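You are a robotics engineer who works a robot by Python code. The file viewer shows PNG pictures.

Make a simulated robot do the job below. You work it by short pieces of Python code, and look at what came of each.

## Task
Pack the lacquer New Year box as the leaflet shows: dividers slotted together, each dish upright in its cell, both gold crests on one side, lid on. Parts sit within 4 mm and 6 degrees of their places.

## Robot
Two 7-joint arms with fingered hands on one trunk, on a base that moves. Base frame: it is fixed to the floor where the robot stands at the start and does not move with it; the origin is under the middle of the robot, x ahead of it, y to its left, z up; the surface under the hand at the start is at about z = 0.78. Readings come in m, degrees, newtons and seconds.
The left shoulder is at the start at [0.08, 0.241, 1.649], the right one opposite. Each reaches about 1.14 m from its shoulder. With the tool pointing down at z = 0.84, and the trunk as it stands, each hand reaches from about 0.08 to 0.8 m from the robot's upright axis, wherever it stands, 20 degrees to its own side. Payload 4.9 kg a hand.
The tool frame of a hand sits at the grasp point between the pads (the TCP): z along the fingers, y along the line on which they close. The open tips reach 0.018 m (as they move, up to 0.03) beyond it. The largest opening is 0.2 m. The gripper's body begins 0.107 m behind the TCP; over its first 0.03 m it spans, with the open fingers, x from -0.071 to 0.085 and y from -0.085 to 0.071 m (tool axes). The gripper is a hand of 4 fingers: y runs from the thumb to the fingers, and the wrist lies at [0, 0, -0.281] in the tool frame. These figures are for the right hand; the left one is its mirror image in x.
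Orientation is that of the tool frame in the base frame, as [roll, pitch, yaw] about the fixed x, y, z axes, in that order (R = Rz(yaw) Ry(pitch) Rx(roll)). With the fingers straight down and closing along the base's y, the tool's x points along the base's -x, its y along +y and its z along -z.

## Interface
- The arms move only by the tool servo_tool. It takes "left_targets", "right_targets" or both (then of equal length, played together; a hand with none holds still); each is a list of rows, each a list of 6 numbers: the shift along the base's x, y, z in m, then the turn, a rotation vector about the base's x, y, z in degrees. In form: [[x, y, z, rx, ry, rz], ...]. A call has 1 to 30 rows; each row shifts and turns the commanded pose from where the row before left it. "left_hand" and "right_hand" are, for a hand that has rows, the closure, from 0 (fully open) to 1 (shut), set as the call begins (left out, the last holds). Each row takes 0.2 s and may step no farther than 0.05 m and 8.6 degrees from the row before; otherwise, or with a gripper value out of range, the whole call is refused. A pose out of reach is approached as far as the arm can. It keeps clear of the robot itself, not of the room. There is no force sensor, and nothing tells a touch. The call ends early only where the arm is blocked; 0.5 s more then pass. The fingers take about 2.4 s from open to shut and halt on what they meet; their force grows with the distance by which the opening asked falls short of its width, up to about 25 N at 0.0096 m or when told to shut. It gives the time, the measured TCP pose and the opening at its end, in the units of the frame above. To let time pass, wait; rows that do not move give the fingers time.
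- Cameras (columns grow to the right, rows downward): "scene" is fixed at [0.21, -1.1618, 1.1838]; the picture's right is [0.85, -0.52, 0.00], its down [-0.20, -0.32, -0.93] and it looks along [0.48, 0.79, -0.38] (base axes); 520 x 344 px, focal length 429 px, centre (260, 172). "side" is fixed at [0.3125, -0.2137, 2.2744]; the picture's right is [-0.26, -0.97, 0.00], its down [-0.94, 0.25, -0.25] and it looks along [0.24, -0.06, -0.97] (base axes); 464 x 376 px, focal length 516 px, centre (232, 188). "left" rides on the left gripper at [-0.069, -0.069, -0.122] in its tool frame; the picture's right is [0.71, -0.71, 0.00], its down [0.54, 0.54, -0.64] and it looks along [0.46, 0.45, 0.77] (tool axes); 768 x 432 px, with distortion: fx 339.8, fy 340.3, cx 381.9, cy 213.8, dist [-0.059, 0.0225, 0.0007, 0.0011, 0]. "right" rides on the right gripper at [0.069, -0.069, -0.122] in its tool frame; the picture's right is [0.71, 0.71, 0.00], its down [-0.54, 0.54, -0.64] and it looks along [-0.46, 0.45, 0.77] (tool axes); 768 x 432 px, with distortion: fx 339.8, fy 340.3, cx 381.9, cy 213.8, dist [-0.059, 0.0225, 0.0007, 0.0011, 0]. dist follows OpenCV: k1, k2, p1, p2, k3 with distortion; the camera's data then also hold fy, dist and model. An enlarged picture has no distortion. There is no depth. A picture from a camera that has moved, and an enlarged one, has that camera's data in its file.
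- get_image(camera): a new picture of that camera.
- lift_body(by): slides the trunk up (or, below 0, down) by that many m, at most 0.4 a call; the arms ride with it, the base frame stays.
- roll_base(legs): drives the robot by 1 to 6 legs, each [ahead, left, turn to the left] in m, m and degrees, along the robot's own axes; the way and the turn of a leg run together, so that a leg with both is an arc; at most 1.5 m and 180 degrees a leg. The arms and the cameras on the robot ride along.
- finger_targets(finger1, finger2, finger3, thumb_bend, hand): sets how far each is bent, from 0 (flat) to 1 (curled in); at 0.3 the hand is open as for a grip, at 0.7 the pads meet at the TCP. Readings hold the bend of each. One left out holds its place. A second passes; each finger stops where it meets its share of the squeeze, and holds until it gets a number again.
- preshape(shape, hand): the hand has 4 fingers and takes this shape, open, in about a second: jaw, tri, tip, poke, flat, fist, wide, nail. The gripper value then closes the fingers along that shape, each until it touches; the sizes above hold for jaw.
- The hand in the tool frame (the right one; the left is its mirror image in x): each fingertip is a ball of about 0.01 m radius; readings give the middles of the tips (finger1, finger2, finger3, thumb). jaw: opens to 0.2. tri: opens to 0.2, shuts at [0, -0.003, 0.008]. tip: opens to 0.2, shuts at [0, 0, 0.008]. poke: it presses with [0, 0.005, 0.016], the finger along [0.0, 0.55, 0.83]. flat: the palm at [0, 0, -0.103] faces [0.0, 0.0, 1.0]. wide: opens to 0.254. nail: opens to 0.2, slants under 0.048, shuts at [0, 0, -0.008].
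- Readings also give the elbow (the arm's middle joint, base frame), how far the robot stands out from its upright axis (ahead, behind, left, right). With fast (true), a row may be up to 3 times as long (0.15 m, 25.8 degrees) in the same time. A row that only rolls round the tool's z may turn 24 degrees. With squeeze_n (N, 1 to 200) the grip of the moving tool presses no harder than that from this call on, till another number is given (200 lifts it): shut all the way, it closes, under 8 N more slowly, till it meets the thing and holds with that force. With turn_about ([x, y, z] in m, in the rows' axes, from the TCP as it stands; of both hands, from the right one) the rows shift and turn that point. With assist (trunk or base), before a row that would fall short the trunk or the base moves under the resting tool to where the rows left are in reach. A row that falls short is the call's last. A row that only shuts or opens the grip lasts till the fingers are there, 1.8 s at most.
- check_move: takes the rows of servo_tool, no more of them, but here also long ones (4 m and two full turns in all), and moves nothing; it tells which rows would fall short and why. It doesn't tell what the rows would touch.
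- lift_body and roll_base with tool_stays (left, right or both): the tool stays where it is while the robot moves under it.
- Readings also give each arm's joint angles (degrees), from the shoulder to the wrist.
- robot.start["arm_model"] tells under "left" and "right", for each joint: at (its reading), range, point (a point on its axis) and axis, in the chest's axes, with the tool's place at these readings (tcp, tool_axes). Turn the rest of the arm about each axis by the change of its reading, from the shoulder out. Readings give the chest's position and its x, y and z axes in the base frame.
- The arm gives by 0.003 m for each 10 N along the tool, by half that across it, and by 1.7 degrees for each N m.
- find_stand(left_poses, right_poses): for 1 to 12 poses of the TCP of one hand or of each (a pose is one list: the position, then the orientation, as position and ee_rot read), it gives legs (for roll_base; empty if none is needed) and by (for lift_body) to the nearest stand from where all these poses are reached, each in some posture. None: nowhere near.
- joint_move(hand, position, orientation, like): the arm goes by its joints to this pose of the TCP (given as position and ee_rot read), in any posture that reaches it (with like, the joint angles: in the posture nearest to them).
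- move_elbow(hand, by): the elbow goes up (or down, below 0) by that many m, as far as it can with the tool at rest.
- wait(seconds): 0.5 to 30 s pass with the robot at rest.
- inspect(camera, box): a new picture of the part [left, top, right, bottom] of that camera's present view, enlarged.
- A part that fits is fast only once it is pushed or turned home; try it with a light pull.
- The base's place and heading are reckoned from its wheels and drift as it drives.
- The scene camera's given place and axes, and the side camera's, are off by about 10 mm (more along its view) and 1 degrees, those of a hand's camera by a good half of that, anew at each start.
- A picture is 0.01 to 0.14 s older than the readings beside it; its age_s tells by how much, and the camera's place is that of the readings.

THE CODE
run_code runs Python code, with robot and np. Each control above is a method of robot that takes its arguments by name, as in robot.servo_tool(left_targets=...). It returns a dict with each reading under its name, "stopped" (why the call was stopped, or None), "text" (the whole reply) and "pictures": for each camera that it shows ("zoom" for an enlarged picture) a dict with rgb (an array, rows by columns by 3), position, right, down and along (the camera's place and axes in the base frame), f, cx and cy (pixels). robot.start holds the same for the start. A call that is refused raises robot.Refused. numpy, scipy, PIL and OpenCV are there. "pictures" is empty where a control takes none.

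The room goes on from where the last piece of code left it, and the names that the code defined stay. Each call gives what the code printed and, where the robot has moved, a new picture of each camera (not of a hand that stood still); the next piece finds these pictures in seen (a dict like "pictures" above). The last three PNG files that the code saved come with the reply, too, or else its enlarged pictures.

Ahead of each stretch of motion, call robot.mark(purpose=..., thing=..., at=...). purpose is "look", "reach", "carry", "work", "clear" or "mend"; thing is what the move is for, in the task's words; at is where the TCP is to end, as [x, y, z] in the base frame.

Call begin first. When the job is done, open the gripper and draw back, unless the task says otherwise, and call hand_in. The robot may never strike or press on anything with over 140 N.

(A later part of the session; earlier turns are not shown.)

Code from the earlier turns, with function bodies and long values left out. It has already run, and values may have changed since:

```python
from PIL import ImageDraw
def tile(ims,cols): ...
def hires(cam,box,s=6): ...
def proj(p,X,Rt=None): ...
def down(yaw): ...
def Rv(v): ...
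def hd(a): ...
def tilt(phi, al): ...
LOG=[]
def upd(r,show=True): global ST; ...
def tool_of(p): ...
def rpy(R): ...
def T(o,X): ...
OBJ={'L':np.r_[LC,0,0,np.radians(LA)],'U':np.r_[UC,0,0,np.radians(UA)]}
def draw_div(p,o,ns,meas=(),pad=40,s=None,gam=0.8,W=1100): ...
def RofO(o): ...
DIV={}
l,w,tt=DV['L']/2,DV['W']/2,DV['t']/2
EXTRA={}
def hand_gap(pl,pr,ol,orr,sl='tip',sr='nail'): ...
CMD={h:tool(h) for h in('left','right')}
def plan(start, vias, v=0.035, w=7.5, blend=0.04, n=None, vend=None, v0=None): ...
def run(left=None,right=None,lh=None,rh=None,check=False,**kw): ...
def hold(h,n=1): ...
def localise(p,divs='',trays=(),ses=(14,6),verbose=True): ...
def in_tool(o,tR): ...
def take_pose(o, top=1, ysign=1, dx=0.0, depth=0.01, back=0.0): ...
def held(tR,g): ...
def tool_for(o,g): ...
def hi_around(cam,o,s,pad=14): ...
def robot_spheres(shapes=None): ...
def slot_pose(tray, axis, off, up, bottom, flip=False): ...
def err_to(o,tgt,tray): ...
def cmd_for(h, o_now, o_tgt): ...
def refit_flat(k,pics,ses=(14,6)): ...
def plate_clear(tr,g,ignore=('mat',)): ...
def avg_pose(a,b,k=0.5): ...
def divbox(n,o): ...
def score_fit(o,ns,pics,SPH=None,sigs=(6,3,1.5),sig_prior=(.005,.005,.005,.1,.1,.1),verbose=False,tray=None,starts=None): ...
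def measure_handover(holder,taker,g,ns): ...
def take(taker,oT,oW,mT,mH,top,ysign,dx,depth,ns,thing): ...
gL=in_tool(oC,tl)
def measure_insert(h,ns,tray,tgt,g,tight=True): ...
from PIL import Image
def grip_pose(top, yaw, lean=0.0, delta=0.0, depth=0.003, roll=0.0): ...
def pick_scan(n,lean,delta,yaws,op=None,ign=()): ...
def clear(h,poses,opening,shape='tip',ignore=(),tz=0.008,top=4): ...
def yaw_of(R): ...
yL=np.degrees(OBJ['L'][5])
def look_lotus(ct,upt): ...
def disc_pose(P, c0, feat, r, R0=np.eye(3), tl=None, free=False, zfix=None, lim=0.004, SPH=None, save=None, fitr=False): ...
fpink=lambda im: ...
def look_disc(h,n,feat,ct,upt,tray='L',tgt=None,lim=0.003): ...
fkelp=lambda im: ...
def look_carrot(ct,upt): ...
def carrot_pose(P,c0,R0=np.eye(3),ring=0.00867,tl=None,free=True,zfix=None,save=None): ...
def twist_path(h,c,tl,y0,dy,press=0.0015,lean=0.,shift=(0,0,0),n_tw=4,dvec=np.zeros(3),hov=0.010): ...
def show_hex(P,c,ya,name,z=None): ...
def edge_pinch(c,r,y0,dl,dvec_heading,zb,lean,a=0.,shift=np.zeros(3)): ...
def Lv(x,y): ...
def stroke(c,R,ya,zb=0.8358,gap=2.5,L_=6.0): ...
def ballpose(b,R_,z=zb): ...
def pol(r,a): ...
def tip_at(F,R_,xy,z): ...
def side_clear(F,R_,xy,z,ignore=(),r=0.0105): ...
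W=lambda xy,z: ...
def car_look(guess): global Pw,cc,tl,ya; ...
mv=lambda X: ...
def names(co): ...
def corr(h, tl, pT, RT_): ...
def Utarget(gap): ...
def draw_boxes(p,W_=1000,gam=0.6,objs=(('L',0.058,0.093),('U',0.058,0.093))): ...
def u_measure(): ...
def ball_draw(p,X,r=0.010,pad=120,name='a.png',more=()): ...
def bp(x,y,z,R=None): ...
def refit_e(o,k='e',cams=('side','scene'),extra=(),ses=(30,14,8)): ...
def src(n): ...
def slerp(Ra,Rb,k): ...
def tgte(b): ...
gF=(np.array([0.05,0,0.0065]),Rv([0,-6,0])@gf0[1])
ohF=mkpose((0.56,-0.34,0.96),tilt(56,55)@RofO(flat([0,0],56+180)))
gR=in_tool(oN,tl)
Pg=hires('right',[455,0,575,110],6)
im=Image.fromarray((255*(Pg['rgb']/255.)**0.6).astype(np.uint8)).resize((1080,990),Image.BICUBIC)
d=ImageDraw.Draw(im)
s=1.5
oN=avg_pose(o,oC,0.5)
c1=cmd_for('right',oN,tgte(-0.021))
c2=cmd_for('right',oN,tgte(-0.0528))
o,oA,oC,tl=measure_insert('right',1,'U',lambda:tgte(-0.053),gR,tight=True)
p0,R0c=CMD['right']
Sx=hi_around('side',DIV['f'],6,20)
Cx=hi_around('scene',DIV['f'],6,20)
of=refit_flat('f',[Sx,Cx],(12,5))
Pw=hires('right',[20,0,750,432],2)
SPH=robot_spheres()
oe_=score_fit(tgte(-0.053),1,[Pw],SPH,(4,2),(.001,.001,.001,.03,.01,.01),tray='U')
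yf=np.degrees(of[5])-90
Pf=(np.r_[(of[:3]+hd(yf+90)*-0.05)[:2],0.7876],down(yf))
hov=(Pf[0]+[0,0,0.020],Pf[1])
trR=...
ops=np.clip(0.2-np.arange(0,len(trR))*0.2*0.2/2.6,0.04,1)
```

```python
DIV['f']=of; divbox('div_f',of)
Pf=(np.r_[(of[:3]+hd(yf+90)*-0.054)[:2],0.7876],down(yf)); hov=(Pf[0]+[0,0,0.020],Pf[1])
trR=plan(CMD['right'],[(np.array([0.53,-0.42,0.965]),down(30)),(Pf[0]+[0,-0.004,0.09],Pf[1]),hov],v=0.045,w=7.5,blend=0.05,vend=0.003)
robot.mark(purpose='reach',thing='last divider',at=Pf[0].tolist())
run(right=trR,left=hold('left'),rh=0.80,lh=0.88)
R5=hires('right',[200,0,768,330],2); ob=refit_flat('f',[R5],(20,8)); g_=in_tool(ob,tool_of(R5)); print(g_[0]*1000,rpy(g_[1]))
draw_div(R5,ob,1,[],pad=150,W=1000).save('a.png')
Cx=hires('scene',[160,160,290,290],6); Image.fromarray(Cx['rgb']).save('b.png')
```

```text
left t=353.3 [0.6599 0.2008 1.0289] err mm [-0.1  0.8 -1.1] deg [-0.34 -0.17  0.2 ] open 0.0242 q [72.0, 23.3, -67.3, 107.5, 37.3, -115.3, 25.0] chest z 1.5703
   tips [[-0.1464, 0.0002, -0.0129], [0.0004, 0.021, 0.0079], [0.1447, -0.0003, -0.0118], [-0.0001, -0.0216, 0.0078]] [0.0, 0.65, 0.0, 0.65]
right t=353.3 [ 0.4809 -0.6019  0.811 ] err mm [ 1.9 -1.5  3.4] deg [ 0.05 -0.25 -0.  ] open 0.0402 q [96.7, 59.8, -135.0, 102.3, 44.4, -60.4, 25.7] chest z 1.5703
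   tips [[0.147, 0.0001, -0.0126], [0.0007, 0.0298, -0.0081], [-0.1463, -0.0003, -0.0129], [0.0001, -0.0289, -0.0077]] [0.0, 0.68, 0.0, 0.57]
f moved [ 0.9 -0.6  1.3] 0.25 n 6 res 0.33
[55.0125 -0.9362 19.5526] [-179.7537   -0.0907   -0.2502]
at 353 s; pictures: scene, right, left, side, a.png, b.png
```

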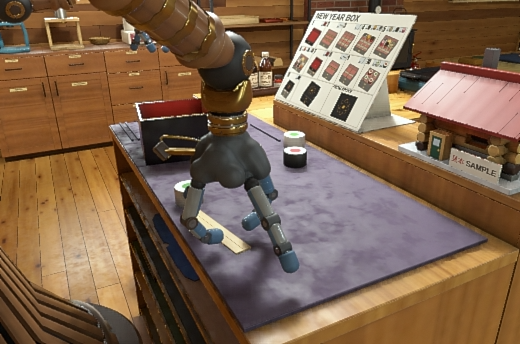

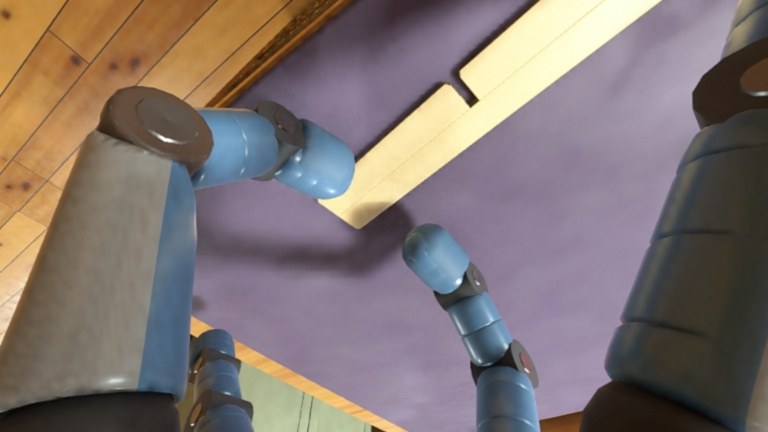

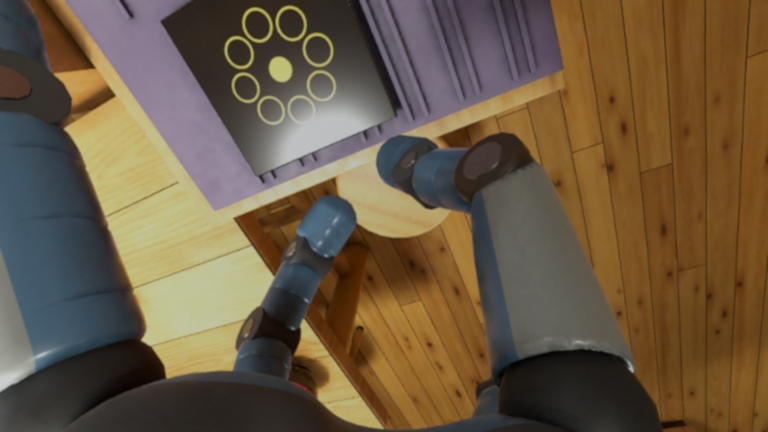

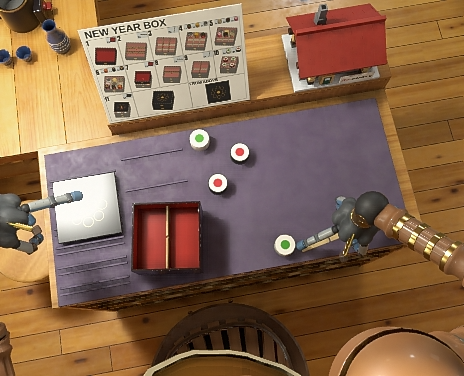

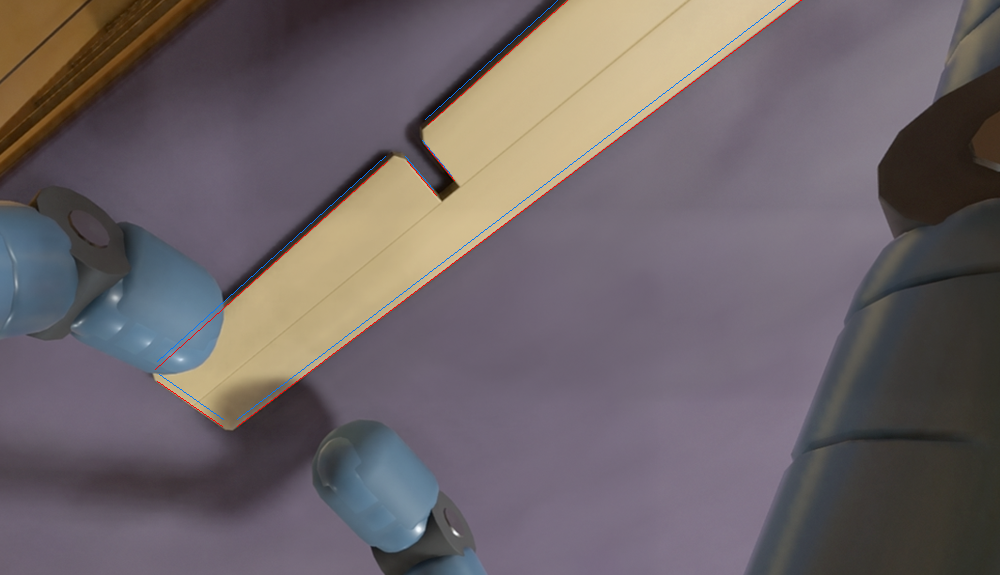

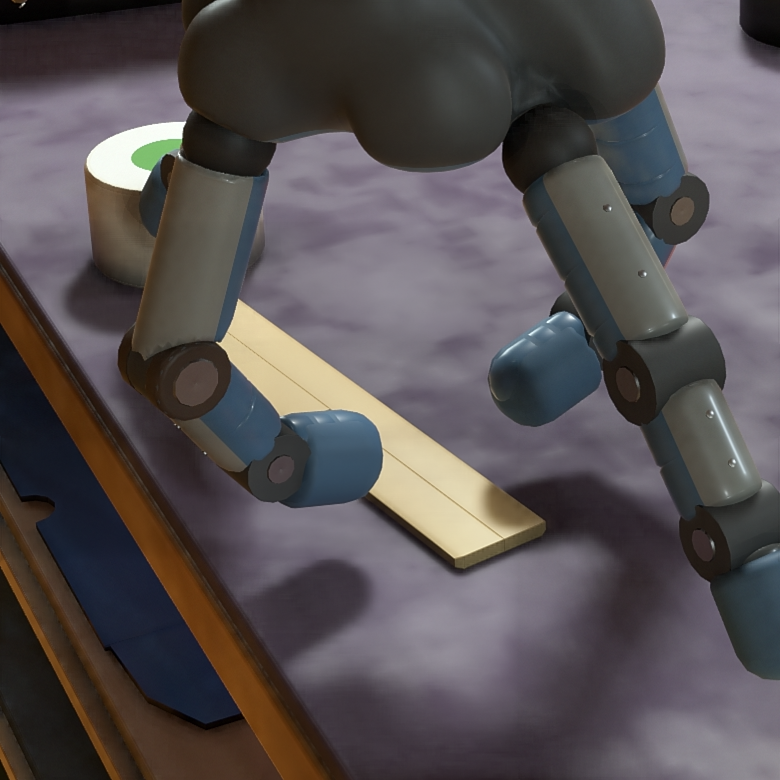

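```python
p0,R0c=CMD['right']; DIV['f']=ob
g=(p0+R0c@np.array([0,g_[0][1],g_[0][2]+0.0022]),R0c)
run(right=plan(CMD['right'],[g],v=0.008,v0=0.003,vend=0.0015))
R5=hires('right',[200,0,768,330],2); ob=refit_flat('f',[R5],(12,6)); g_=in_tool(ob,tool_of(R5)); print(g_[0]*1000,rpy(g_[1]))
if abs(g_[0][1])<0.002 and g_[0][2]<0.0:
    run(right=hold('right'),rh=1.0,squeeze_n=5)
    robot.mark(purpose='carry',thing='last divider',at=tool_for(ohF,gF)[0].tolist())
    p0,R0c=CMD['right']; run(right=[(p0+[0,0,z],R0c) for z in(0.008,0.016,0.024)])
    R9=hires('right',[200,0,768,330],2); SPH=robot_spheres(); res=[]
    for pit,z in ((2,0.003),(5,0.006),(8,0.008)):
        g1=(np.array([g_[0][0],0.0,z]),Rv([0,-pit,0])@g_[1]); o0=held(tool_of(R9),g1)
        if not res: Cx=hi_around('scene',o0,6,25); Cx['blur']=0.6
        o1=score_fit(o0,1,[R9,Cx],SPH,(8,4,2),(.002,.002,.002,.05,.05,.04),starts=[np.zeros(6)],verbose=True); gg=in_tool(o1,tool_of(R9)); print(gg[0]*1000,rpy(gg[1]),T(o1,[[l,0,0],[-l,0,0]])[:,2]); res.append(o1)
    draw_div(R9,res[1],1,[],pad=100,W=900).save('a.png'); draw_div(Cx,res[1],1,[],pad=100,W=900).save('b.png')
```

```text
right t=354.4 [ 0.4794 -0.6013  0.7897] err mm [ 1.4 -0.9  3.9] deg [ 0.06 -0.08 -0.06] open 0.0404 q [96.2, 58.2, -135.6, 99.3, 43.8, -58.9, 24.9] chest z 1.5704
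   tips [[0.147, 0.0001, -0.0126], [-0.0002, 0.0302, -0.0094], [-0.1463, -0.0003, -0.0129], [0.0001, -0.0289, -0.0077]] [0.0, 0.68, 0.0, 0.57]
f moved [-1.4  0.  -0.2] -0.02 n 6 res 0.22
[54.51   -0.9337 -1.4221] [-179.9162   -0.1154   -0.2807]
right t=355.1 [ 0.4797 -0.6012  0.7897] err mm [ 1.6 -0.8  3.9] deg [ 0.04 -0.14 -0.04] open 0.0269 q [96.2, 58.2, -135.6, 99.3, 43.8, -58.9, 24.9] chest z 1.5702
   tips [[0.147, 0.0001, -0.0126], [0.0008, 0.0231, -0.0081], [-0.1463, -0.0003, -0.0129], [0.0006, -0.0217, -0.0088]] [0.0, 0.71, 0.0, 0.6]
right t=356.2 [ 0.4799 -0.6006  0.8116] err mm [ 1.9 -0.2  1.8] deg [ 0.08 -0.17 -0.08] open 0.0244 q [96.9, 59.9, -134.9, 102.8, 44.3, -60.8, 25.8] chest z 1.5702
   tips [[0.1272, -0.0004, 0.0008], [0.0004, 0.0225, -0.0093], [-0.1274, 0.0005, 0.0005], [-0.0003, -0.0213, -0.0082]] [0.19, 0.71, 0.18, 0.6]
-182.2 [-0.4  0.6 -1.9] [-0.5  2.4 -0.2]
[54.0026 -0.6027  4.8668] [179.5543  -4.5006  -0.1142] [0.8001 0.8136]
-179.9 [-0.6  0.6  1. ] [-0.6 -0.6 -0.2]
[54.018  -0.5673  4.9276] [179.4998  -4.5268  -0.0993] [0.8    0.8136]
-165.5 [-1.  -0.1  3.1] [ 3.4 -3.4 -0.1]
[53.9631  0.1302  4.77  ] [-176.5517   -4.7334   -0.039 ] [0.7998 0.8141]
at 356 s; pictures: scene, right, side, a.png, b.png
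```

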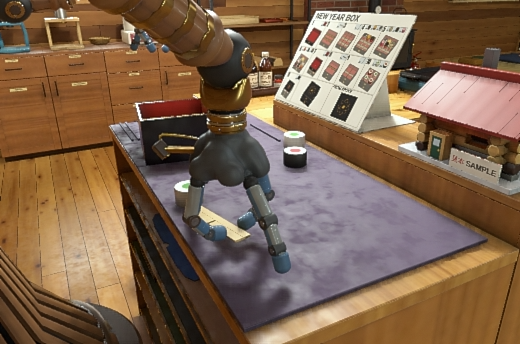

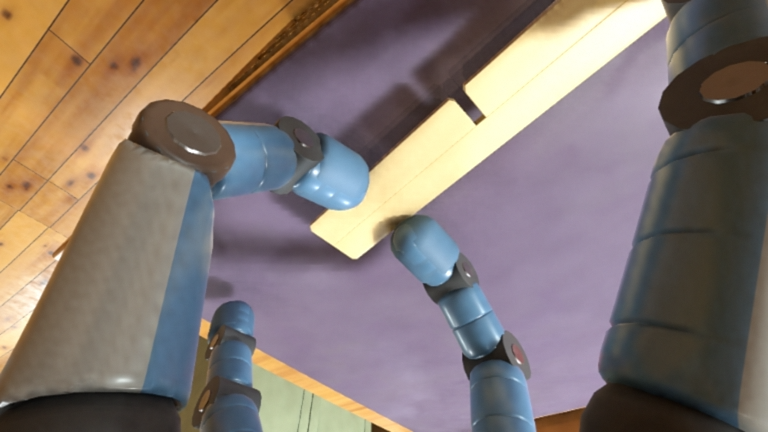

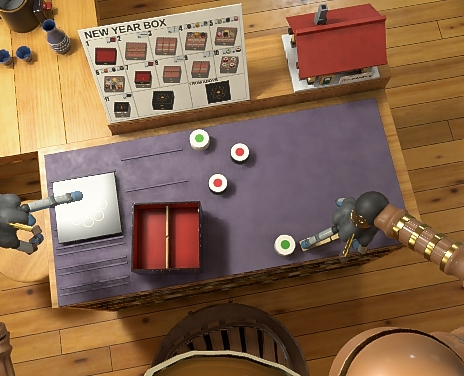

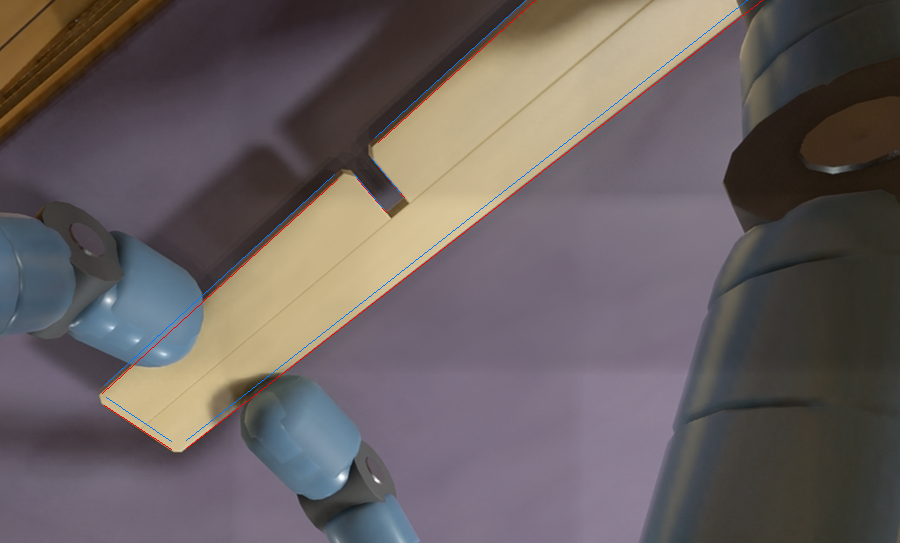

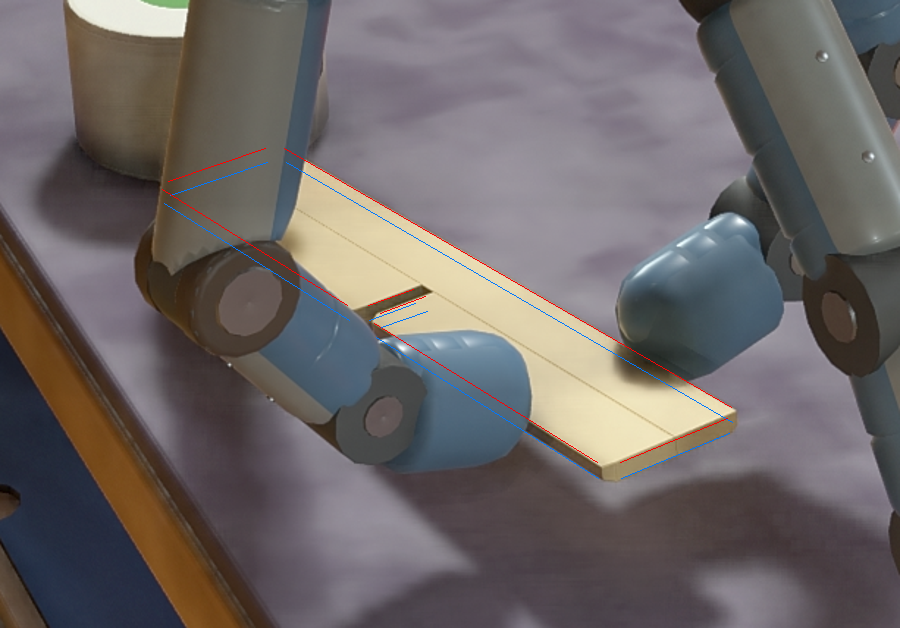

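```python
gF=in_tool(res[0],tool_of(R9)); gF=(gF[0]+[0,0,0.001],Rv([0,-1.5,0])@gF[1]); EXTRA.pop('div_f',None)
PR=tool_for(ohF,gF); print(PR[0],rpy(PR[1]))
def tgtf(b):
    for fl in (False,True):
        o=slot_pose('U','x',0.,False,b,fl)
        if abs(yaw_of(tool_for(o,gL)[1])+14)<20: return o
for dx in (-0.017,0.015,0.016,0.017):
    PL=take_pose(ohF,-1,1,dx,0.009); gL=in_tool(ohF,PL); Pi=tool_for(tgtf(-0.053),gL)
    print(dx,[hand_gap(take_pose(ohF,-1,1,dx,0.009,b),PR,0.024,0.025,'tip','nailin')[0] for b in (0.055,0.03,0.015,0)],hand_gap(PL,PR,0.0,0.025,'tipin','nailin'),hand_gap(PL,PR,0.0,0.042,'tipin','nail'),clear('left',[Pi],0.003,'tip',top=3),clear('left',[Pi],0.022,'tip',top=2))
PLb=take_pose(ohF,-1,1,0.016,0.009,0.055)
p0,R0c=CMD['right']
trR=plan(CMD['right'],[(p0+[0,0,0.085],R0c),(PR[0]-hd(56)*0.09+[0,0,0.006],tilt(56,32)@down(42)),PR],v=0.03,w=6.5,blend=0.05)
trL=plan(CMD['left'],[(np.array([0.60,-0.12,1.06]),slerp(CMD['left'][1],PLb[1],0.65)),PLb],v=0.04,w=7,blend=0.08)
N=max(len(trL),len(trR)+2); trL=[CMD['left']]*(N-len(trL))+trL; trR+=[trR[-1]]*(N-len(trR))
print(N,clear('right',trR,0.024,'nailin'),plate_clear(trR,gF),clear('left',trL,0.024,'tip'))
print([float(hand_gap(a,b,0.024,0.024,'tip','nailin')[0]) for a,b in zip(trL,trR)])
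r=run(left=trL,right=trR,check=True)
```

```text
[ 0.6051 -0.3703  0.9605] [125.2982  -3.5689 150.8284]
-0.017 [np.float64(17.2), np.float64(16.7), np.float64(16.2), np.float64(2.1)] (np.float64(12.2), 'f2', 'f2') (np.float64(6.8), 'f0', 'f0') [('in5', 2.9, 'f3', 0), ('U', 4.5, 'f0', 0), ('roe', 32.2, 'f1', 0)] [('in5', 2.9, 'f1', 0), ('U', 4.5, 'f0', 0)]
0.015 [np.float64(48.5), np.float64(29.7), np.float64(20.5), np.float64(13.3)] (np.float64(9.5), 'f2', 'f1') (np.float64(5.6), 'f2', 'f1') [('in5', 0.9, 'f1', 0), ('U', 5.7, 'f2', 0), ('roe', 32.2, 'f1', 0)] [('in5', 0.9, 'f3', 0), ('U', 5.7, 'f2', 0)]
0.016 [np.float64(47.9), np.float64(29.1), np.float64(19.8), np.float64(12.6)] (np.float64(8.7), 'f2', 'f1') (np.float64(4.8), 'f2', 'f1') [('in5', 1.9, 'f1', 0), ('U', 5.1, 'f2', 0), ('roe', 32.2, 'f1', 0)] [('in5', 1.9, 'f3', 0), ('U', 5.1, 'f2', 0)]
0.017 [np.float64(47.3), np.float64(28.5), np.float64(19.2), np.float64(11.9)] (np.float64(7.9), 'f2', 'f1') (np.float64(4.1), 'f2', 'f1') [('in5', 2.9, 'f1', 0), ('U', 4.5, 'f2', 0), ('roe', 32.2, 'f1', 0)] [('in5', 2.9, 'f3', 0), ('U', 4.5, 'f2', 0)]
19 [('mat', 15.6, 'f0', 0), ('G1', 31.4, 'f0', 0), ('U', 129.8, 'f0', 16), ('R2', 131.6, 'f2', 16)] (np.float64(0.0171), 'G1', 0) [('U', 101.0, 'f1', 15), ('in5', 144.3, 'f1', 12), ('L', 157.1, 'f1', 15), ('beans', 176.9, 'f1', 15)]
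[617.2, 609.4, 599.2, 574.0, 535.6, 490.1, 444.2, 400.5, 359.3, 309.8, 258.9, 210.8, 166.0, 123.7, 87.6, 65.1, 55.2, 50.9, 48.0]
every row is in reach
left fingertips at the last pose, as now bent (base frame): [[0.695, -0.372, 1.026], [0.577, -0.287, 0.997], [0.454, -0.211, 1.025], [0.557, -0.316, 1.022]]
right fingertips at the last pose, as now bent (base frame): [[0.497, -0.308, 0.97], [0.611, -0.367, 0.986], [0.717, -0.433, 0.954], [0.597, -0.387, 0.95]]
at 356 s; pictures: scene, side
```

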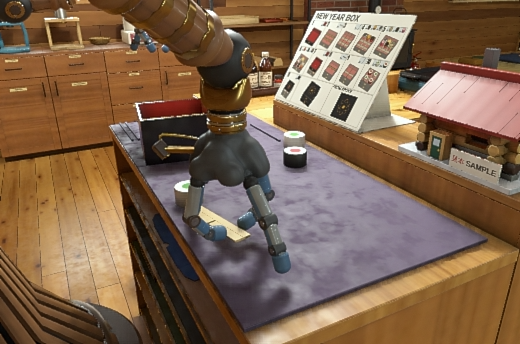

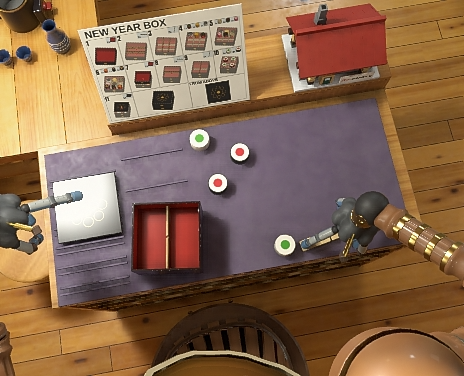

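```python
run(left=trL,right=trR)
oH,oW,oT,mH,mT=measure_handover('right','left',gF,1)
```

```text
left t=360.4 [ 0.5691 -0.2967  1.0167] err mm [0.2 1.5 0.2] deg [-0.06 -0.11  0.09] open 0.0242 q [26.4, 31.5, -77.9, 97.3, 63.3, -87.3, 115.9] chest z 1.5691
   tips [[-0.1464, 0.0002, -0.0129], [-0.0005, 0.0222, 0.0079], [0.1447, -0.0003, -0.0118], [-0.0001, -0.0216, 0.0078]] [0.0, 0.65, 0.0, 0.65]
right t=360.4 [ 0.6077 -0.3719  0.9629] err mm [ 2.6 -1.7  2.3] deg [ 0.23  0.02 -0.32] open 0.0243 q [94.2, 60.3, -132.1, 106.8, 105.4, -26.8, -70.5] chest z 1.5691
   tips [[0.1209, 0.0005, 0.0036], [0.0, 0.0222, -0.0079], [-0.1197, 0.0002, 0.0043], [0.0002, -0.0212, -0.0085]] [0.22, 0.71, 0.23, 0.6]
prior [ 0.5628 -0.3414  0.9625] [-2.16 -1.02 -0.33]
holder [ 0.5637 -0.3399  0.9617] [0. 0. 0.]
fixed [ 0.5626 -0.3385  0.9625] [-0.73 -0.05  0.19]
taker [ 0.5609 -0.3394  0.9623] [-0.74 -0.27 -0.34]
(array([ 0.0538, -0.0002,  0.0077]), array([[ 0.9925, -0.0043,  0.1223],
       [-0.0079, -0.9995,  0.0296],
       [ 0.1221, -0.0304, -0.992 ]]))
at 360 s; pictures: scene, right, left, side, z1.png, z2.png
```

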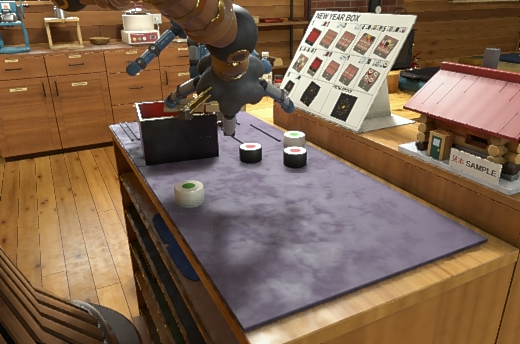

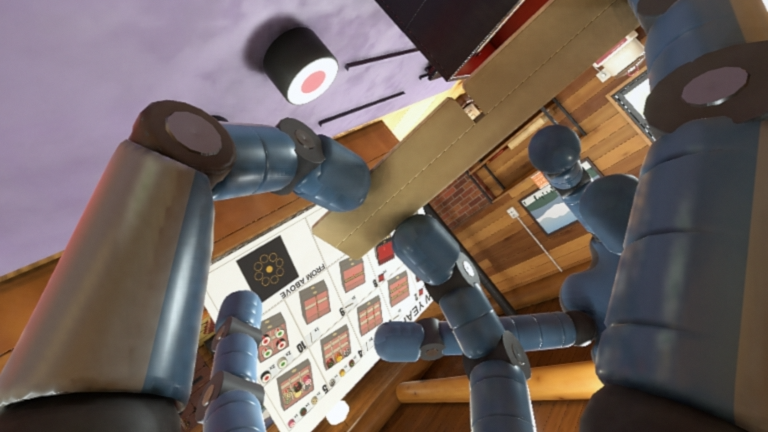

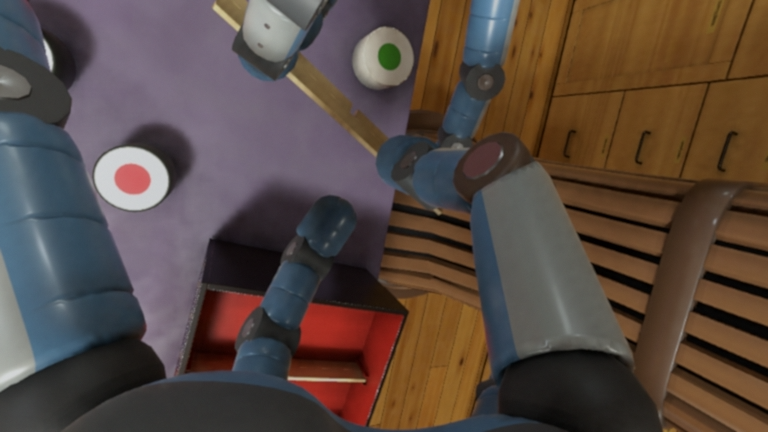

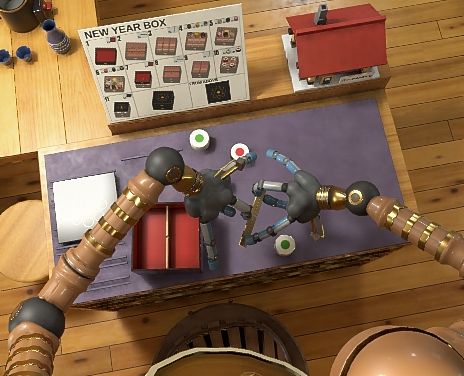

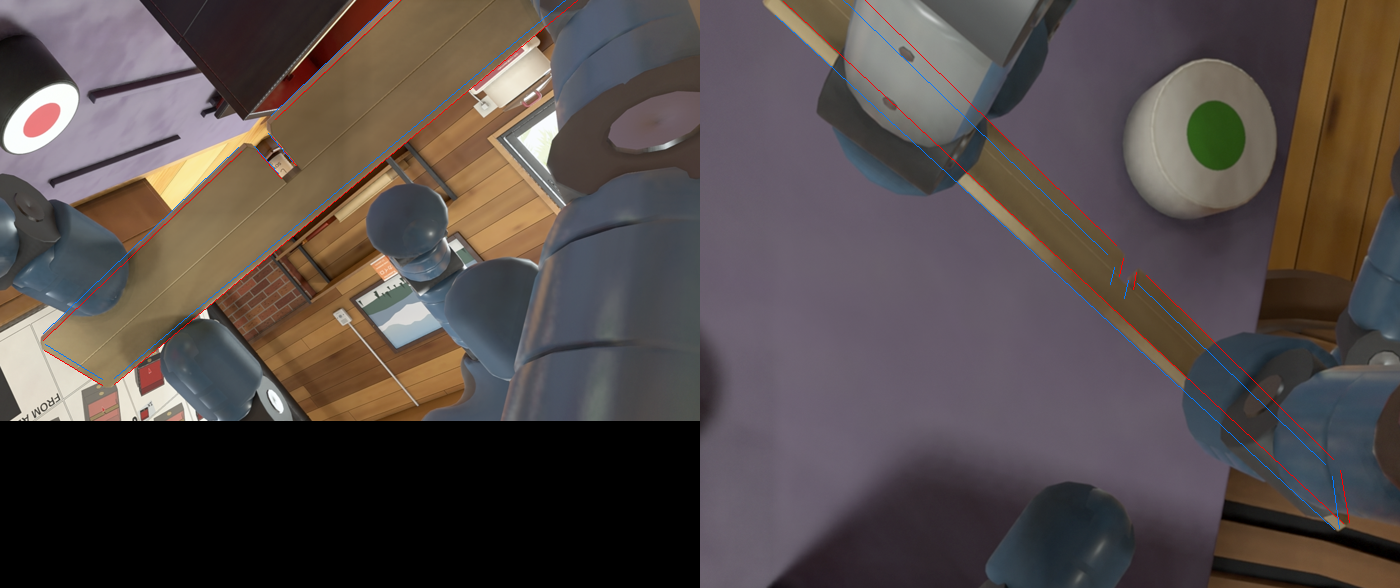

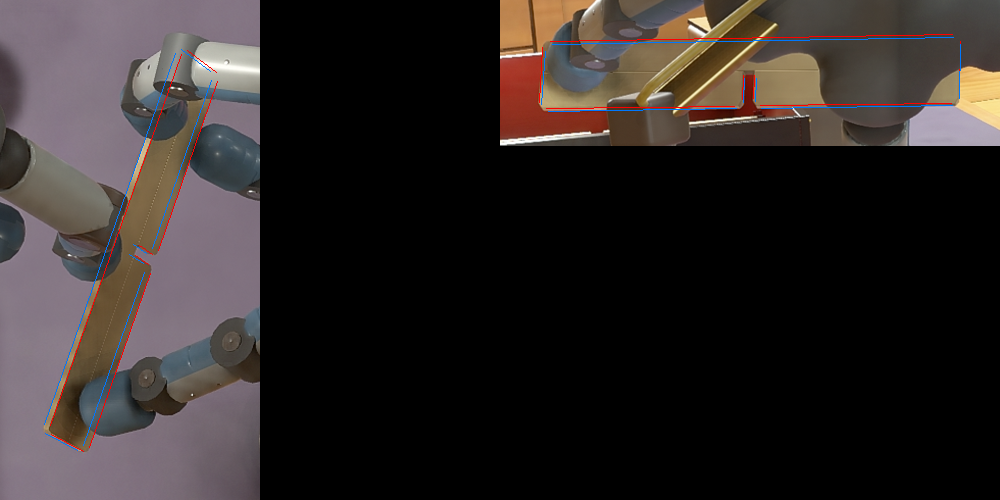

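```python
g,o3=take('left',oT,oW,mT,mH,-1,1,0.016,0.009,1,'last divider')
```

```text
left t=361.7 [ 0.5518 -0.3245  0.9727] err mm [-0.5  0.4 -0.6] deg [ 0.22 -0.17  0.04] open 0.0242 q [23.5, 29.7, -79.0, 92.3, 62.1, -82.3, 112.8] chest z 1.568
   tips [[-0.1464, 0.0002, -0.0129], [-0.0005, 0.0222, 0.0079], [0.1447, -0.0003, -0.0118], [-0.0001, -0.0216, 0.0078]] [0.0, 0.65, 0.0, 0.65]
(array([-0.0151,  0.0019,  0.0162]), array([[ 0.9998,  0.0148, -0.0134],
       [-0.013 , -0.0234, -0.9996],
       [-0.0151,  0.9996, -0.0232]]))
left t=363.4 [ 0.5517 -0.3245  0.9726] err mm [-0.5  0.4 -0.7] deg [ 0.24 -0.18  0.05] open 0.0 q [23.5, 29.7, -79.0, 92.3, 62.1, -82.3, 112.8] chest z 1.568
   tips [[-0.1343, -0.0004, -0.0036], [0.0002, 0.0085, 0.0076], [0.1301, -0.0003, -0.0001], [-0.001, -0.007, 0.0071]] [0.12, 0.7, 0.15, 0.7]
(array([-0.0143,  0.0034,  0.0172]), array([[ 0.9998, -0.008 ,  0.0185],
       [ 0.0184, -0.0067, -0.9998],
       [ 0.0082,  0.9999, -0.0066]]))
at 363 s; pictures: scene, left, side, z1.png
```

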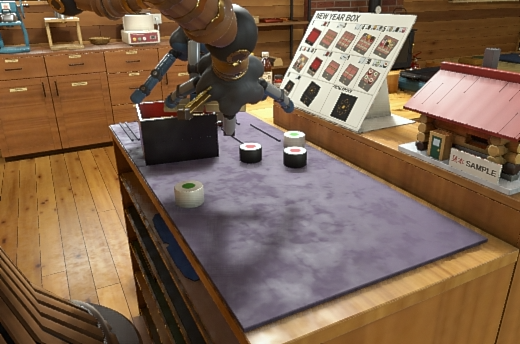

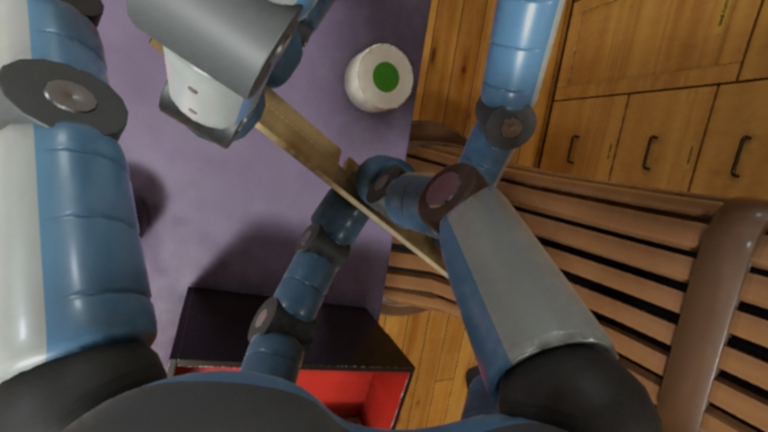

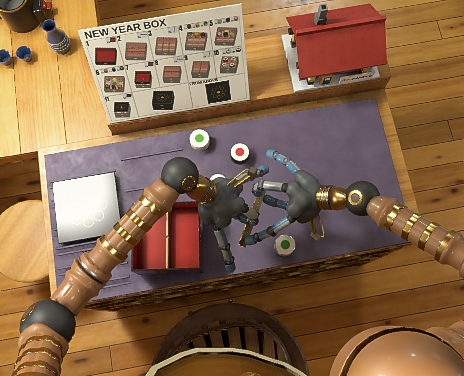

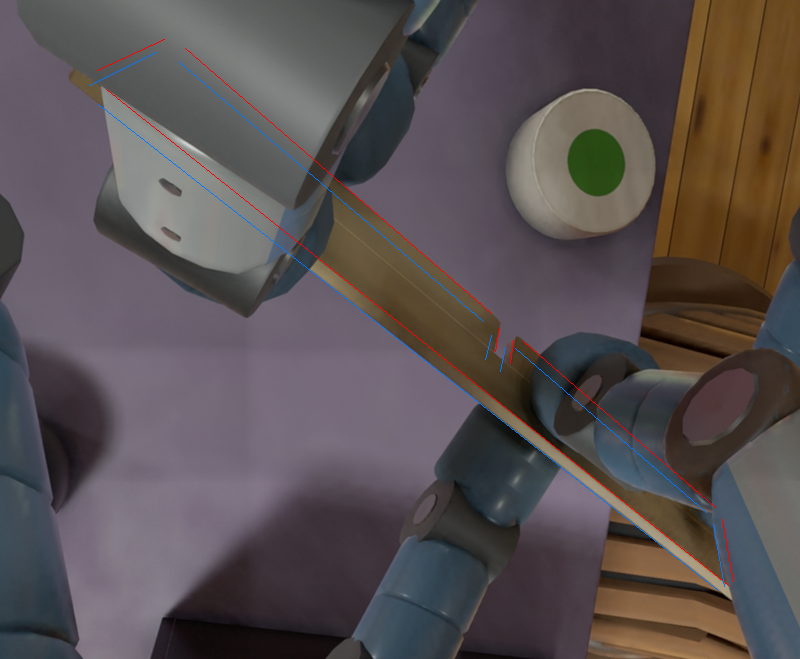

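```python
g0=(np.array([-0.016,0.0005,0.013]),np.array([[1.,0,0],[0,0,-1],[0,1,0]]))
Pt=hi_around('left',o3,3,40); o0=held(tool_of(Pt),g0); SPH=robot_spheres()
Ph=hi_around('right',o0,3,25); Sx=hi_around('side',o0,6); Cx=hi_around('scene',o0,6)
for p in(Sx,Cx): p['blur']=0.6
oa=score_fit(o0,1,[Pt],SPH,(5,2),(.002,.002,.0004,.04,.02,.02),starts=[np.zeros(6),np.r_[0,.001,0,0,0,0],np.r_[0,-.001,0,0,0,0]],verbose=True); ga=in_tool(oa,tool_of(Pt)); print(ga[0]*1000,ga[1].round(3))
ob=score_fit(oa,1,[Sx,Cx],SPH,(3,1.5),(.003,.003,.003,.04,.03,.03),verbose=True); gb=in_tool(ob,tool_of(Pt)); print(gb[0]*1000,gb[1].round(3))
draw_div(Pt,oa,1,[],pad=90,W=900).save('a.png'); tile([draw_div(p,ob,1,[],pad=40,W=600) for p in(Sx,Cx)],2).save('b.png'); draw_div(Ph,oH,1,[],pad=90,W=900).save('c.png')
print([ (round(e['time'],0),e.get('left_opening')) for e in LOG if e.get('left_opening') is not None and e['left_opening']<0.004][:40])
```

```text
-80.2 [-0.  -0.7 -0.1] [-0.8  0.5 -0.4]
-80.2 [-0.  -0.7 -0.1] [-0.8  0.5 -0.4]
-80.2 [-0.  -0.8 -0.1] [-0.8  0.5 -0.4]
[-16.0047   0.6235  12.3106] [[ 1.     0.008  0.009]
 [ 0.009  0.014 -1.   ]
 [-0.008  1.     0.013]]
-118.7 [-0.8 -1.4 -1.4] [ 0.1 -0.2 -0.3]
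[-16.7851   2.0131  10.8881] [[ 1.     0.013  0.005]
 [ 0.005  0.011 -1.   ]
 [-0.013  1.     0.011]]
[(21.0, 0.0005), (72.0, 0.0001), (73.0, 0.0001), (77.0, 0.0001), (96.0, 0.0001), (100.0, 0.0001), (168.0, 0.0), (169.0, 0.0), (363.0, 0.0)]
at 363 s; pictures: a.png, b.png, c.png
```

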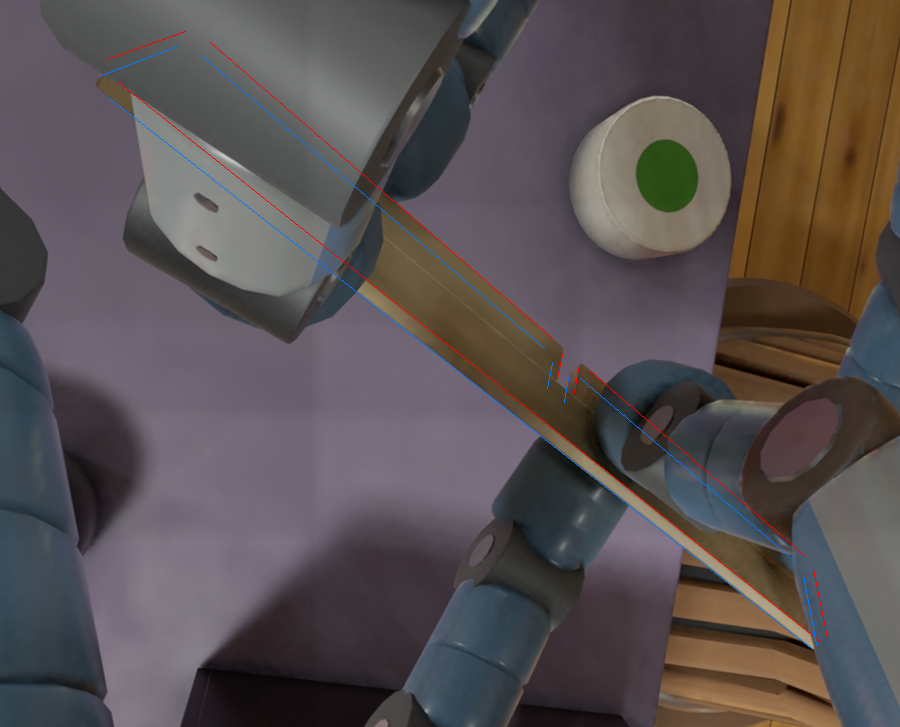

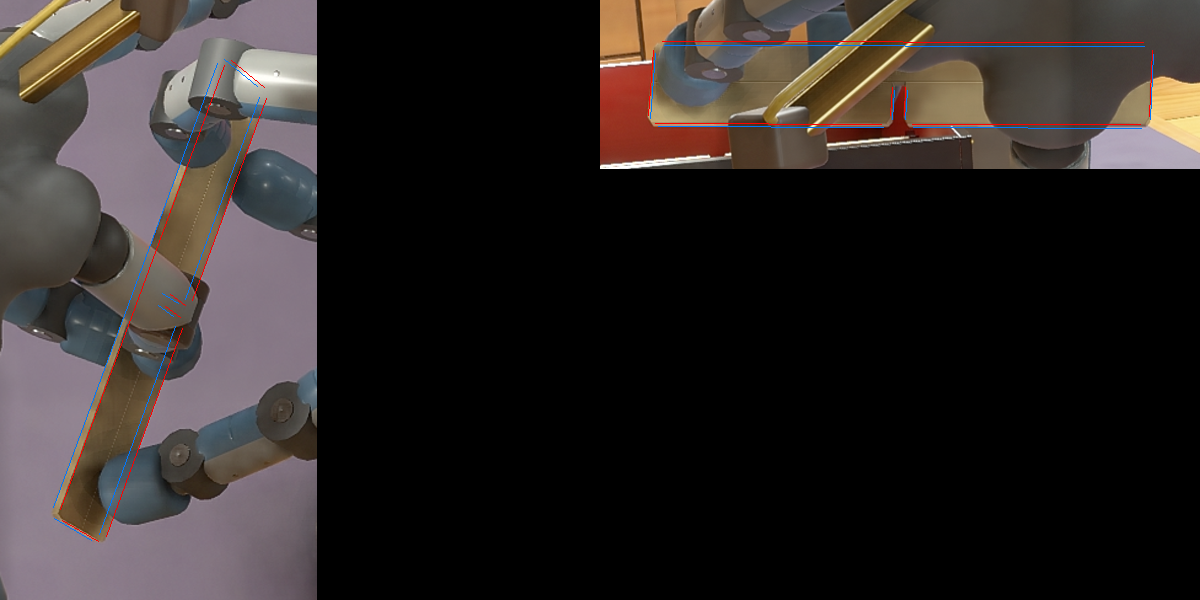

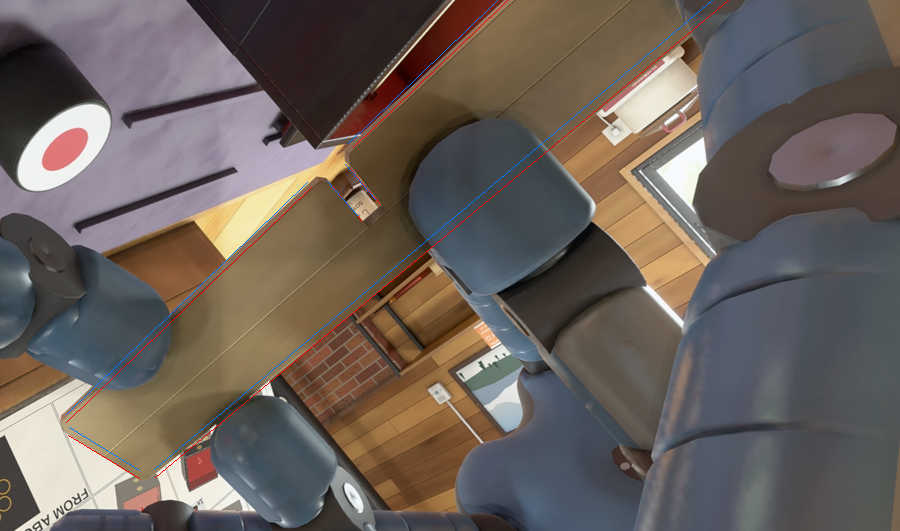

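```python
gL=ga
divbox('in6',slot_pose('U','x',0.,False,-0.053))
RL=RofO(OBJ['L'])
def roll_tgt(i,j): return OBJ['U'][:3]+RL@np.array([i*0.0444,j*0.0444,-0.053+0.036])
i,j=1,-1; inw=np.degrees(np.arctan2(-j,-i))+yL
for depth in (0.005,0.008,0.012):
  for lean in (0,-6,-10,-14,-18):
    P=grip_pose(roll_tgt(i,j),inw-90,lean,0.,depth)
    print(depth,lean,[clear('right',[P],op,sh,ignore=('mat',),top=2) for op,sh in ((0.053,'tipin'),(0.060,'tip'),(0.064,'tip'))])
for n in ('R1','R2','G1','G2'):
    print(n,' '.join('%d:%d%s'%(y,v,o[:3]) for y,v,o in pick_scan(n,-14,0,range(-180,180,15),op=0.07,ign=('mat',))))
```

```text
0.005 0 [[('U', -3.2, 'f1', 0), ('in5', 4.1, 'f1', 0)], [('U', -4.9, 'f1', 0), ('in5', 2.2, 'f1', 0)], [('U', -5.9, 'f1', 0), ('in5', 1.0, 'f1', 0)]]
0.005 -6 [[('U', -1.7, 'f1', 0), ('in5', 3.6, 'f1', 0)], [('U', -3.2, 'f1', 0), ('in5', 1.7, 'f1', 0)], [('U', -4.2, 'f1', 0), ('in5', 0.6, 'f1', 0)]]
0.005 -10 [[('U', -0.7, 'f1', 0), ('in5', 3.2, 'f1', 0)], [('U', -2.1, 'f1', 0), ('in5', 1.4, 'f1', 0)], [('U', -3.1, 'f1', 0), ('in5', 0.4, 'f1', 0)]]
0.005 -14 [[('U', -6.1, 'f0', 0), ('in5', 2.8, 'f1', 0)], [('U', -1.1, 'f1', 0), ('in5', 1.1, 'f1', 0)], [('U', -2.1, 'f1', 0), ('in5', 0.1, 'f1', 0)]]
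0.005 -18 [[('U', -13.9, 'f0', 0), ('in5', 2.4, 'f1', 0)], [('U', -7.8, 'f0', 0), ('in5', 0.7, 'f1', 0)], [('U', -7.8, 'f0', 0), ('in5', -0.3, 'f1', 0)]]
0.008 0 [[('U', -5.1, 'f1', 0), ('in5', 2.6, 'f1', 0)], [('U', -6.3, 'f1', 0), ('in5', 0.6, 'f1', 0)], [('U', -6.9, 'f1', 0), ('in5', -0.4, 'f1', 0)]]
0.008 -6 [[('U', -3.2, 'f1', 0), ('in5', 2.0, 'f1', 0)], [('U', -4.7, 'f1', 0), ('in5', 0.1, 'f1', 0)], [('U', -5.4, 'f1', 0), ('in5', -1.0, 'f1', 0)]]
0.008 -10 [[('U', -2.0, 'f1', 0), ('in5', 1.6, 'f1', 0)], [('U', -3.5, 'f1', 0), ('in5', -0.3, 'f1', 0)], [('U', -4.3, 'f1', 0), ('in5', -1.4, 'f1', 0)]]
0.008 -14 [[('U', -9.1, 'f0', 0), ('in5', 1.2, 'f1', 0)], [('U', -2.4, 'f1', 0), ('in5', -0.7, 'f1', 0)], [('U', -3.2, 'f3', 0), ('in5', -1.8, 'f1', 0)]]
0.008 -18 [[('U', -13.7, 'f0', 0), ('in5', 0.8, 'f1', 0)], [('U', -10.8, 'f0', 0), ('in5', -1.2, 'f1', 0)], [('U', -10.8, 'f0', 0), ('in5', -2.2, 'f1', 0)]]
0.012 0 [[('U', -6.8, 'f1', 0), ('in5', 1.2, 'f1', 0)], [('U', -7.8, 'f1', 0), ('in5', -0.8, 'f1', 0)], [('U', -8.8, 'f1', 0), ('in5', -2.0, 'f1', 0)]]
0.012 -6 [[('U', -5.0, 'f1', 0), ('in5', 0.5, 'f1', 0)], [('U', -6.1, 'f1', 0), ('in5', -1.5, 'f1', 0)], [('U', -6.7, 'f1', 0), ('in5', -2.7, 'f1', 0)]]
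0.012 -10 [[('U', -5.0, 'f0', 0), ('in5', -0.0, 'f1', 0)], [('U', -5.0, 'f3', 0), ('in5', -2.0, 'f1', 0)], [('U', -5.7, 'f3', 0), ('in5', -3.1, 'f1', 0)]]
0.012 -14 [[('U', -13.1, 'f0', 0), ('in5', -0.6, 'f1', 0)], [('U', -4.9, 'f0', 0), ('in5', -2.6, 'f1', 0)], [('U', -4.9, 'f0', 0), ('in5', -3.7, 'f1', 0)]]
0.012 -18 [[('U', -14.3, 'f0', 0), ('in5', -1.3, 'f1', 0)], [('U', -14.2, 'f0', 0), ('in5', -3.1, 'f1', 0)], [('U', -14.2, 'f0', 0), ('in5', -4.2, 'f1', 0)]]
R1 -180:29U -165:-3U -150:-14U -135:-16R2 -120:-2U -105:15G2 -90:-21G2 -75:-18G2 -60:2rai -45:0U -30:0U -15:-2rai 0:20U 15:-8L 30:-16U 45:-20bea 60:-5U 75:29U 90:22U 105:9U 120:-3U 135:5U 150:25U 165:35R2
R2 -180:52R1 -165:45R1 -150:36R1 -135:21led -120:1led -105:-9led -90:-11led -75:-3led -60:14led -45:-15G2 -30:-23G2 -15:4G2 0:27rai 15:16R1 30:-10R1 45:-16R1 60:5R1 75:4led 90:3led 105:8led 120:23led 135:25R1 150:31R1 165:39G2
G1 -180:92U -165:104U -150:127U -135:154R1 -120:150U -105:141R1 -90:121R1 -75:94R1 -60:83R1 -45:91R1 -30:85U -15:79U 0:83U 15:97U 30:121U 45:148U 60:143U 75:143U 90:134R1 105:112R1 120:102R1 135:108U 150:94U 165:88U
G2 -180:-3led -165:-2led -150:-14led -135:-42led -120:-53led -105:-53led -90:-53led -75:-53led -60:-48led -45:-24led -30:-1led -15:-3led 0:-3rai 15:4led 30:-1lea 45:-21lea 60:-21lea 75:-21lea 90:-22lea 105:-22lea 120:-21lea 135:-15R2 150:-23R2 165:0led
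at 363 s; pictures: none, as the robot has not moved
```

```python
def roll_drop(lean,depth,dyaw=0,off=0.,margin=0.8,op=0.060,roll=0.):
    for dr in np.arange(0,0.03,0.001):
        P=grip_pose(roll_tgt(1,-1)+hd(inw)*off+[0,0,dr],inw-90+dyaw,lean,0.,depth,roll)
        a=clear('right',[P],op,'tip',ignore=('mat',),top=1)[0]; b=clear('right',[P],0.053,'tipin',ignore=('mat',),top=1)[0]
        if min(a[1],b[1])>=margin: return round(dr*1000),a[:3],b[:3]
for depth in (0.004,0.006):
  for lean in (0,-6,-8,-10,-12,-14,-16):
    print(depth,lean,[roll_drop(lean,depth,0,off) for off in (0,0.002)])
for lean in (-10,10,0):
  print('lean',lean)
  for n in ('R1','R2','G2'):
    ig={'R1':(),'R2':('R1',),'G2':('R1','R2')}[n]
    print(n,' '.join('%d:%d%s'%(y,v,o[:3]) for y,v,o in pick_scan(n,lean,0,range(-180,180,10),op=0.068,ign=('mat',)+ig) if v>0))
```

```text
0.004 0 [(18, ('U', 1.0, 'f1'), ('U', 3.0, 'f1')), (13, ('U', 0.8, 'f1'), ('U', 2.7, 'f1'))]
0.004 -6 [(16, ('U', 0.9, 'f1'), ('U', 3.1, 'f1')), (10, ('U', 0.8, 'f1'), ('U', 2.8, 'f1'))]
0.004 -8 [(15, ('U', 0.9, 'f1'), ('U', 3.0, 'f1')), (9, ('U', 0.9, 'f1'), ('U', 2.9, 'f1'))]
0.004 -10 [(14, ('U', 0.9, 'f1'), ('U', 3.0, 'f1')), (7, ('U', 0.9, 'f1'), ('U', 2.8, 'f1'))]
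0.004 -12 [(13, ('U', 0.9, 'f1'), ('U', 3.0, 'f1')), (5, ('U', 0.9, 'f1'), ('U', 2.8, 'f1'))]
0.004 -14 [(11, ('U', 0.8, 'f1'), ('U', 2.9, 'f1')), (6, ('U', 1.4, 'f1'), ('U', 0.9, 'f0'))]
0.004 -16 [(10, ('U', 1.0, 'f1'), ('U', 0.9, 'f0')), (10, ('U', 2.4, 'f1'), ('U', 0.9, 'f0'))]
0.006 0 [(20, ('U', 1.0, 'f1'), ('U', 3.0, 'f1')), (15, ('U', 0.8, 'f1'), ('U', 2.7, 'f1'))]
0.006 -6 [(18, ('U', 0.9, 'f1'), ('U', 3.1, 'f1')), (12, ('U', 0.8, 'f1'), ('U', 2.8, 'f1'))]
0.006 -8 [(17, ('U', 0.9, 'f1'), ('U', 3.0, 'f1')), (11, ('U', 0.9, 'f1'), ('U', 2.9, 'f1'))]
0.006 -10 [(16, ('U', 0.9, 'f1'), ('U', 3.0, 'f1')), (9, ('U', 0.9, 'f1'), ('U', 2.8, 'f1'))]
0.006 -12 [(15, ('U', 0.9, 'f1'), ('U', 3.0, 'f1')), (7, ('U', 0.9, 'f1'), ('U', 2.8, 'f1'))]
0.006 -14 [(13, ('U', 0.8, 'f1'), ('U', 2.9, 'f1')), (8, ('U', 1.4, 'f1'), ('U', 0.9, 'f0'))]
0.006 -16 [(12, ('U', 1.0, 'f1'), ('U', 0.9, 'f0')), (12, ('U', 2.4, 'f1'), ('U', 0.9, 'f0'))]
lean -10
R1 -180:28U -170:5U -110:19U -100:3G2 -60:9rai -50:3U -30:3U -20:6rai -10:13rai 0:25U 10:2L 70:19U 80:30G2 90:27G2 100:19U 110:9U 140:8U 150:21U 160:33R2 170:40R2
R2 -180:52G2 -170:54led -160:53G2 -150:47G2 -140:29led -130:13led -120:0led -70:0led -60:13led -10:17G2 0:30rai 10:21rai 20:28rai 30:41G2 40:33led 50:18led 60:6led 110:6led 120:18led 130:28G2 140:27G2 150:27G2 160:28G2 170:37G2
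G2 -160:0led -30:0led 10:1led 20:6led 150:6led 160:1led
lean 10
R1 -180:26L -170:2L -110:19U -100:30G2 -90:27G2 -80:19U -70:9U -40:8U -30:21U -20:33R2 -10:40R2 0:28U 10:5U 70:19U 80:3G2 120:9rai 130:3U 150:3U 160:6rai 170:13rai
R2 -180:30rai -170:21rai -160:28rai -150:41G2 -140:33led -130:18led -120:6led -70:6led -60:18led -50:28G2 -40:27G2 -30:27G2 -20:28G2 -10:37G2 0:52G2 10:54led 20:53G2 30:47G2 40:29led 50:13led 60:0led 110:0led 120:13led 170:17G2
G2 -170:1led -160:6led -30:6led -20:1led 20:0led 150:0led
lean 0
R1 -180:26L -170:3L -110:19U -100:9G2 -90:3G2 -80:3G2 -70:4G2 -60:6U -40:0U -30:12U -20:25U -10:34rai 0:26L 10:3L 70:19U 80:9G2 90:3G2 100:3G2 110:4G2 120:6U 140:0U 150:12U 160:25U 170:34rai
R2 -180:43G2 -170:39rai -160:45rai -150:45G2 -140:30led -130:14led -120:1led -70:1led -60:14led -50:6G2 -40:3G2 -30:3G2 -20:5G2 -10:23G2 0:43G2 10:39rai 20:45rai 30:45G2 40:30led 50:14led 60:1led 110:1led 120:14led 130:6G2 140:3G2 150:3G2 160:5G2 170:23G2
G2 -170:0led -160:3led -30:3led -20:0led 10:0led 20:3led 150:3led 160:0led
at 363 s; pictures: none, as the robot has not moved
```

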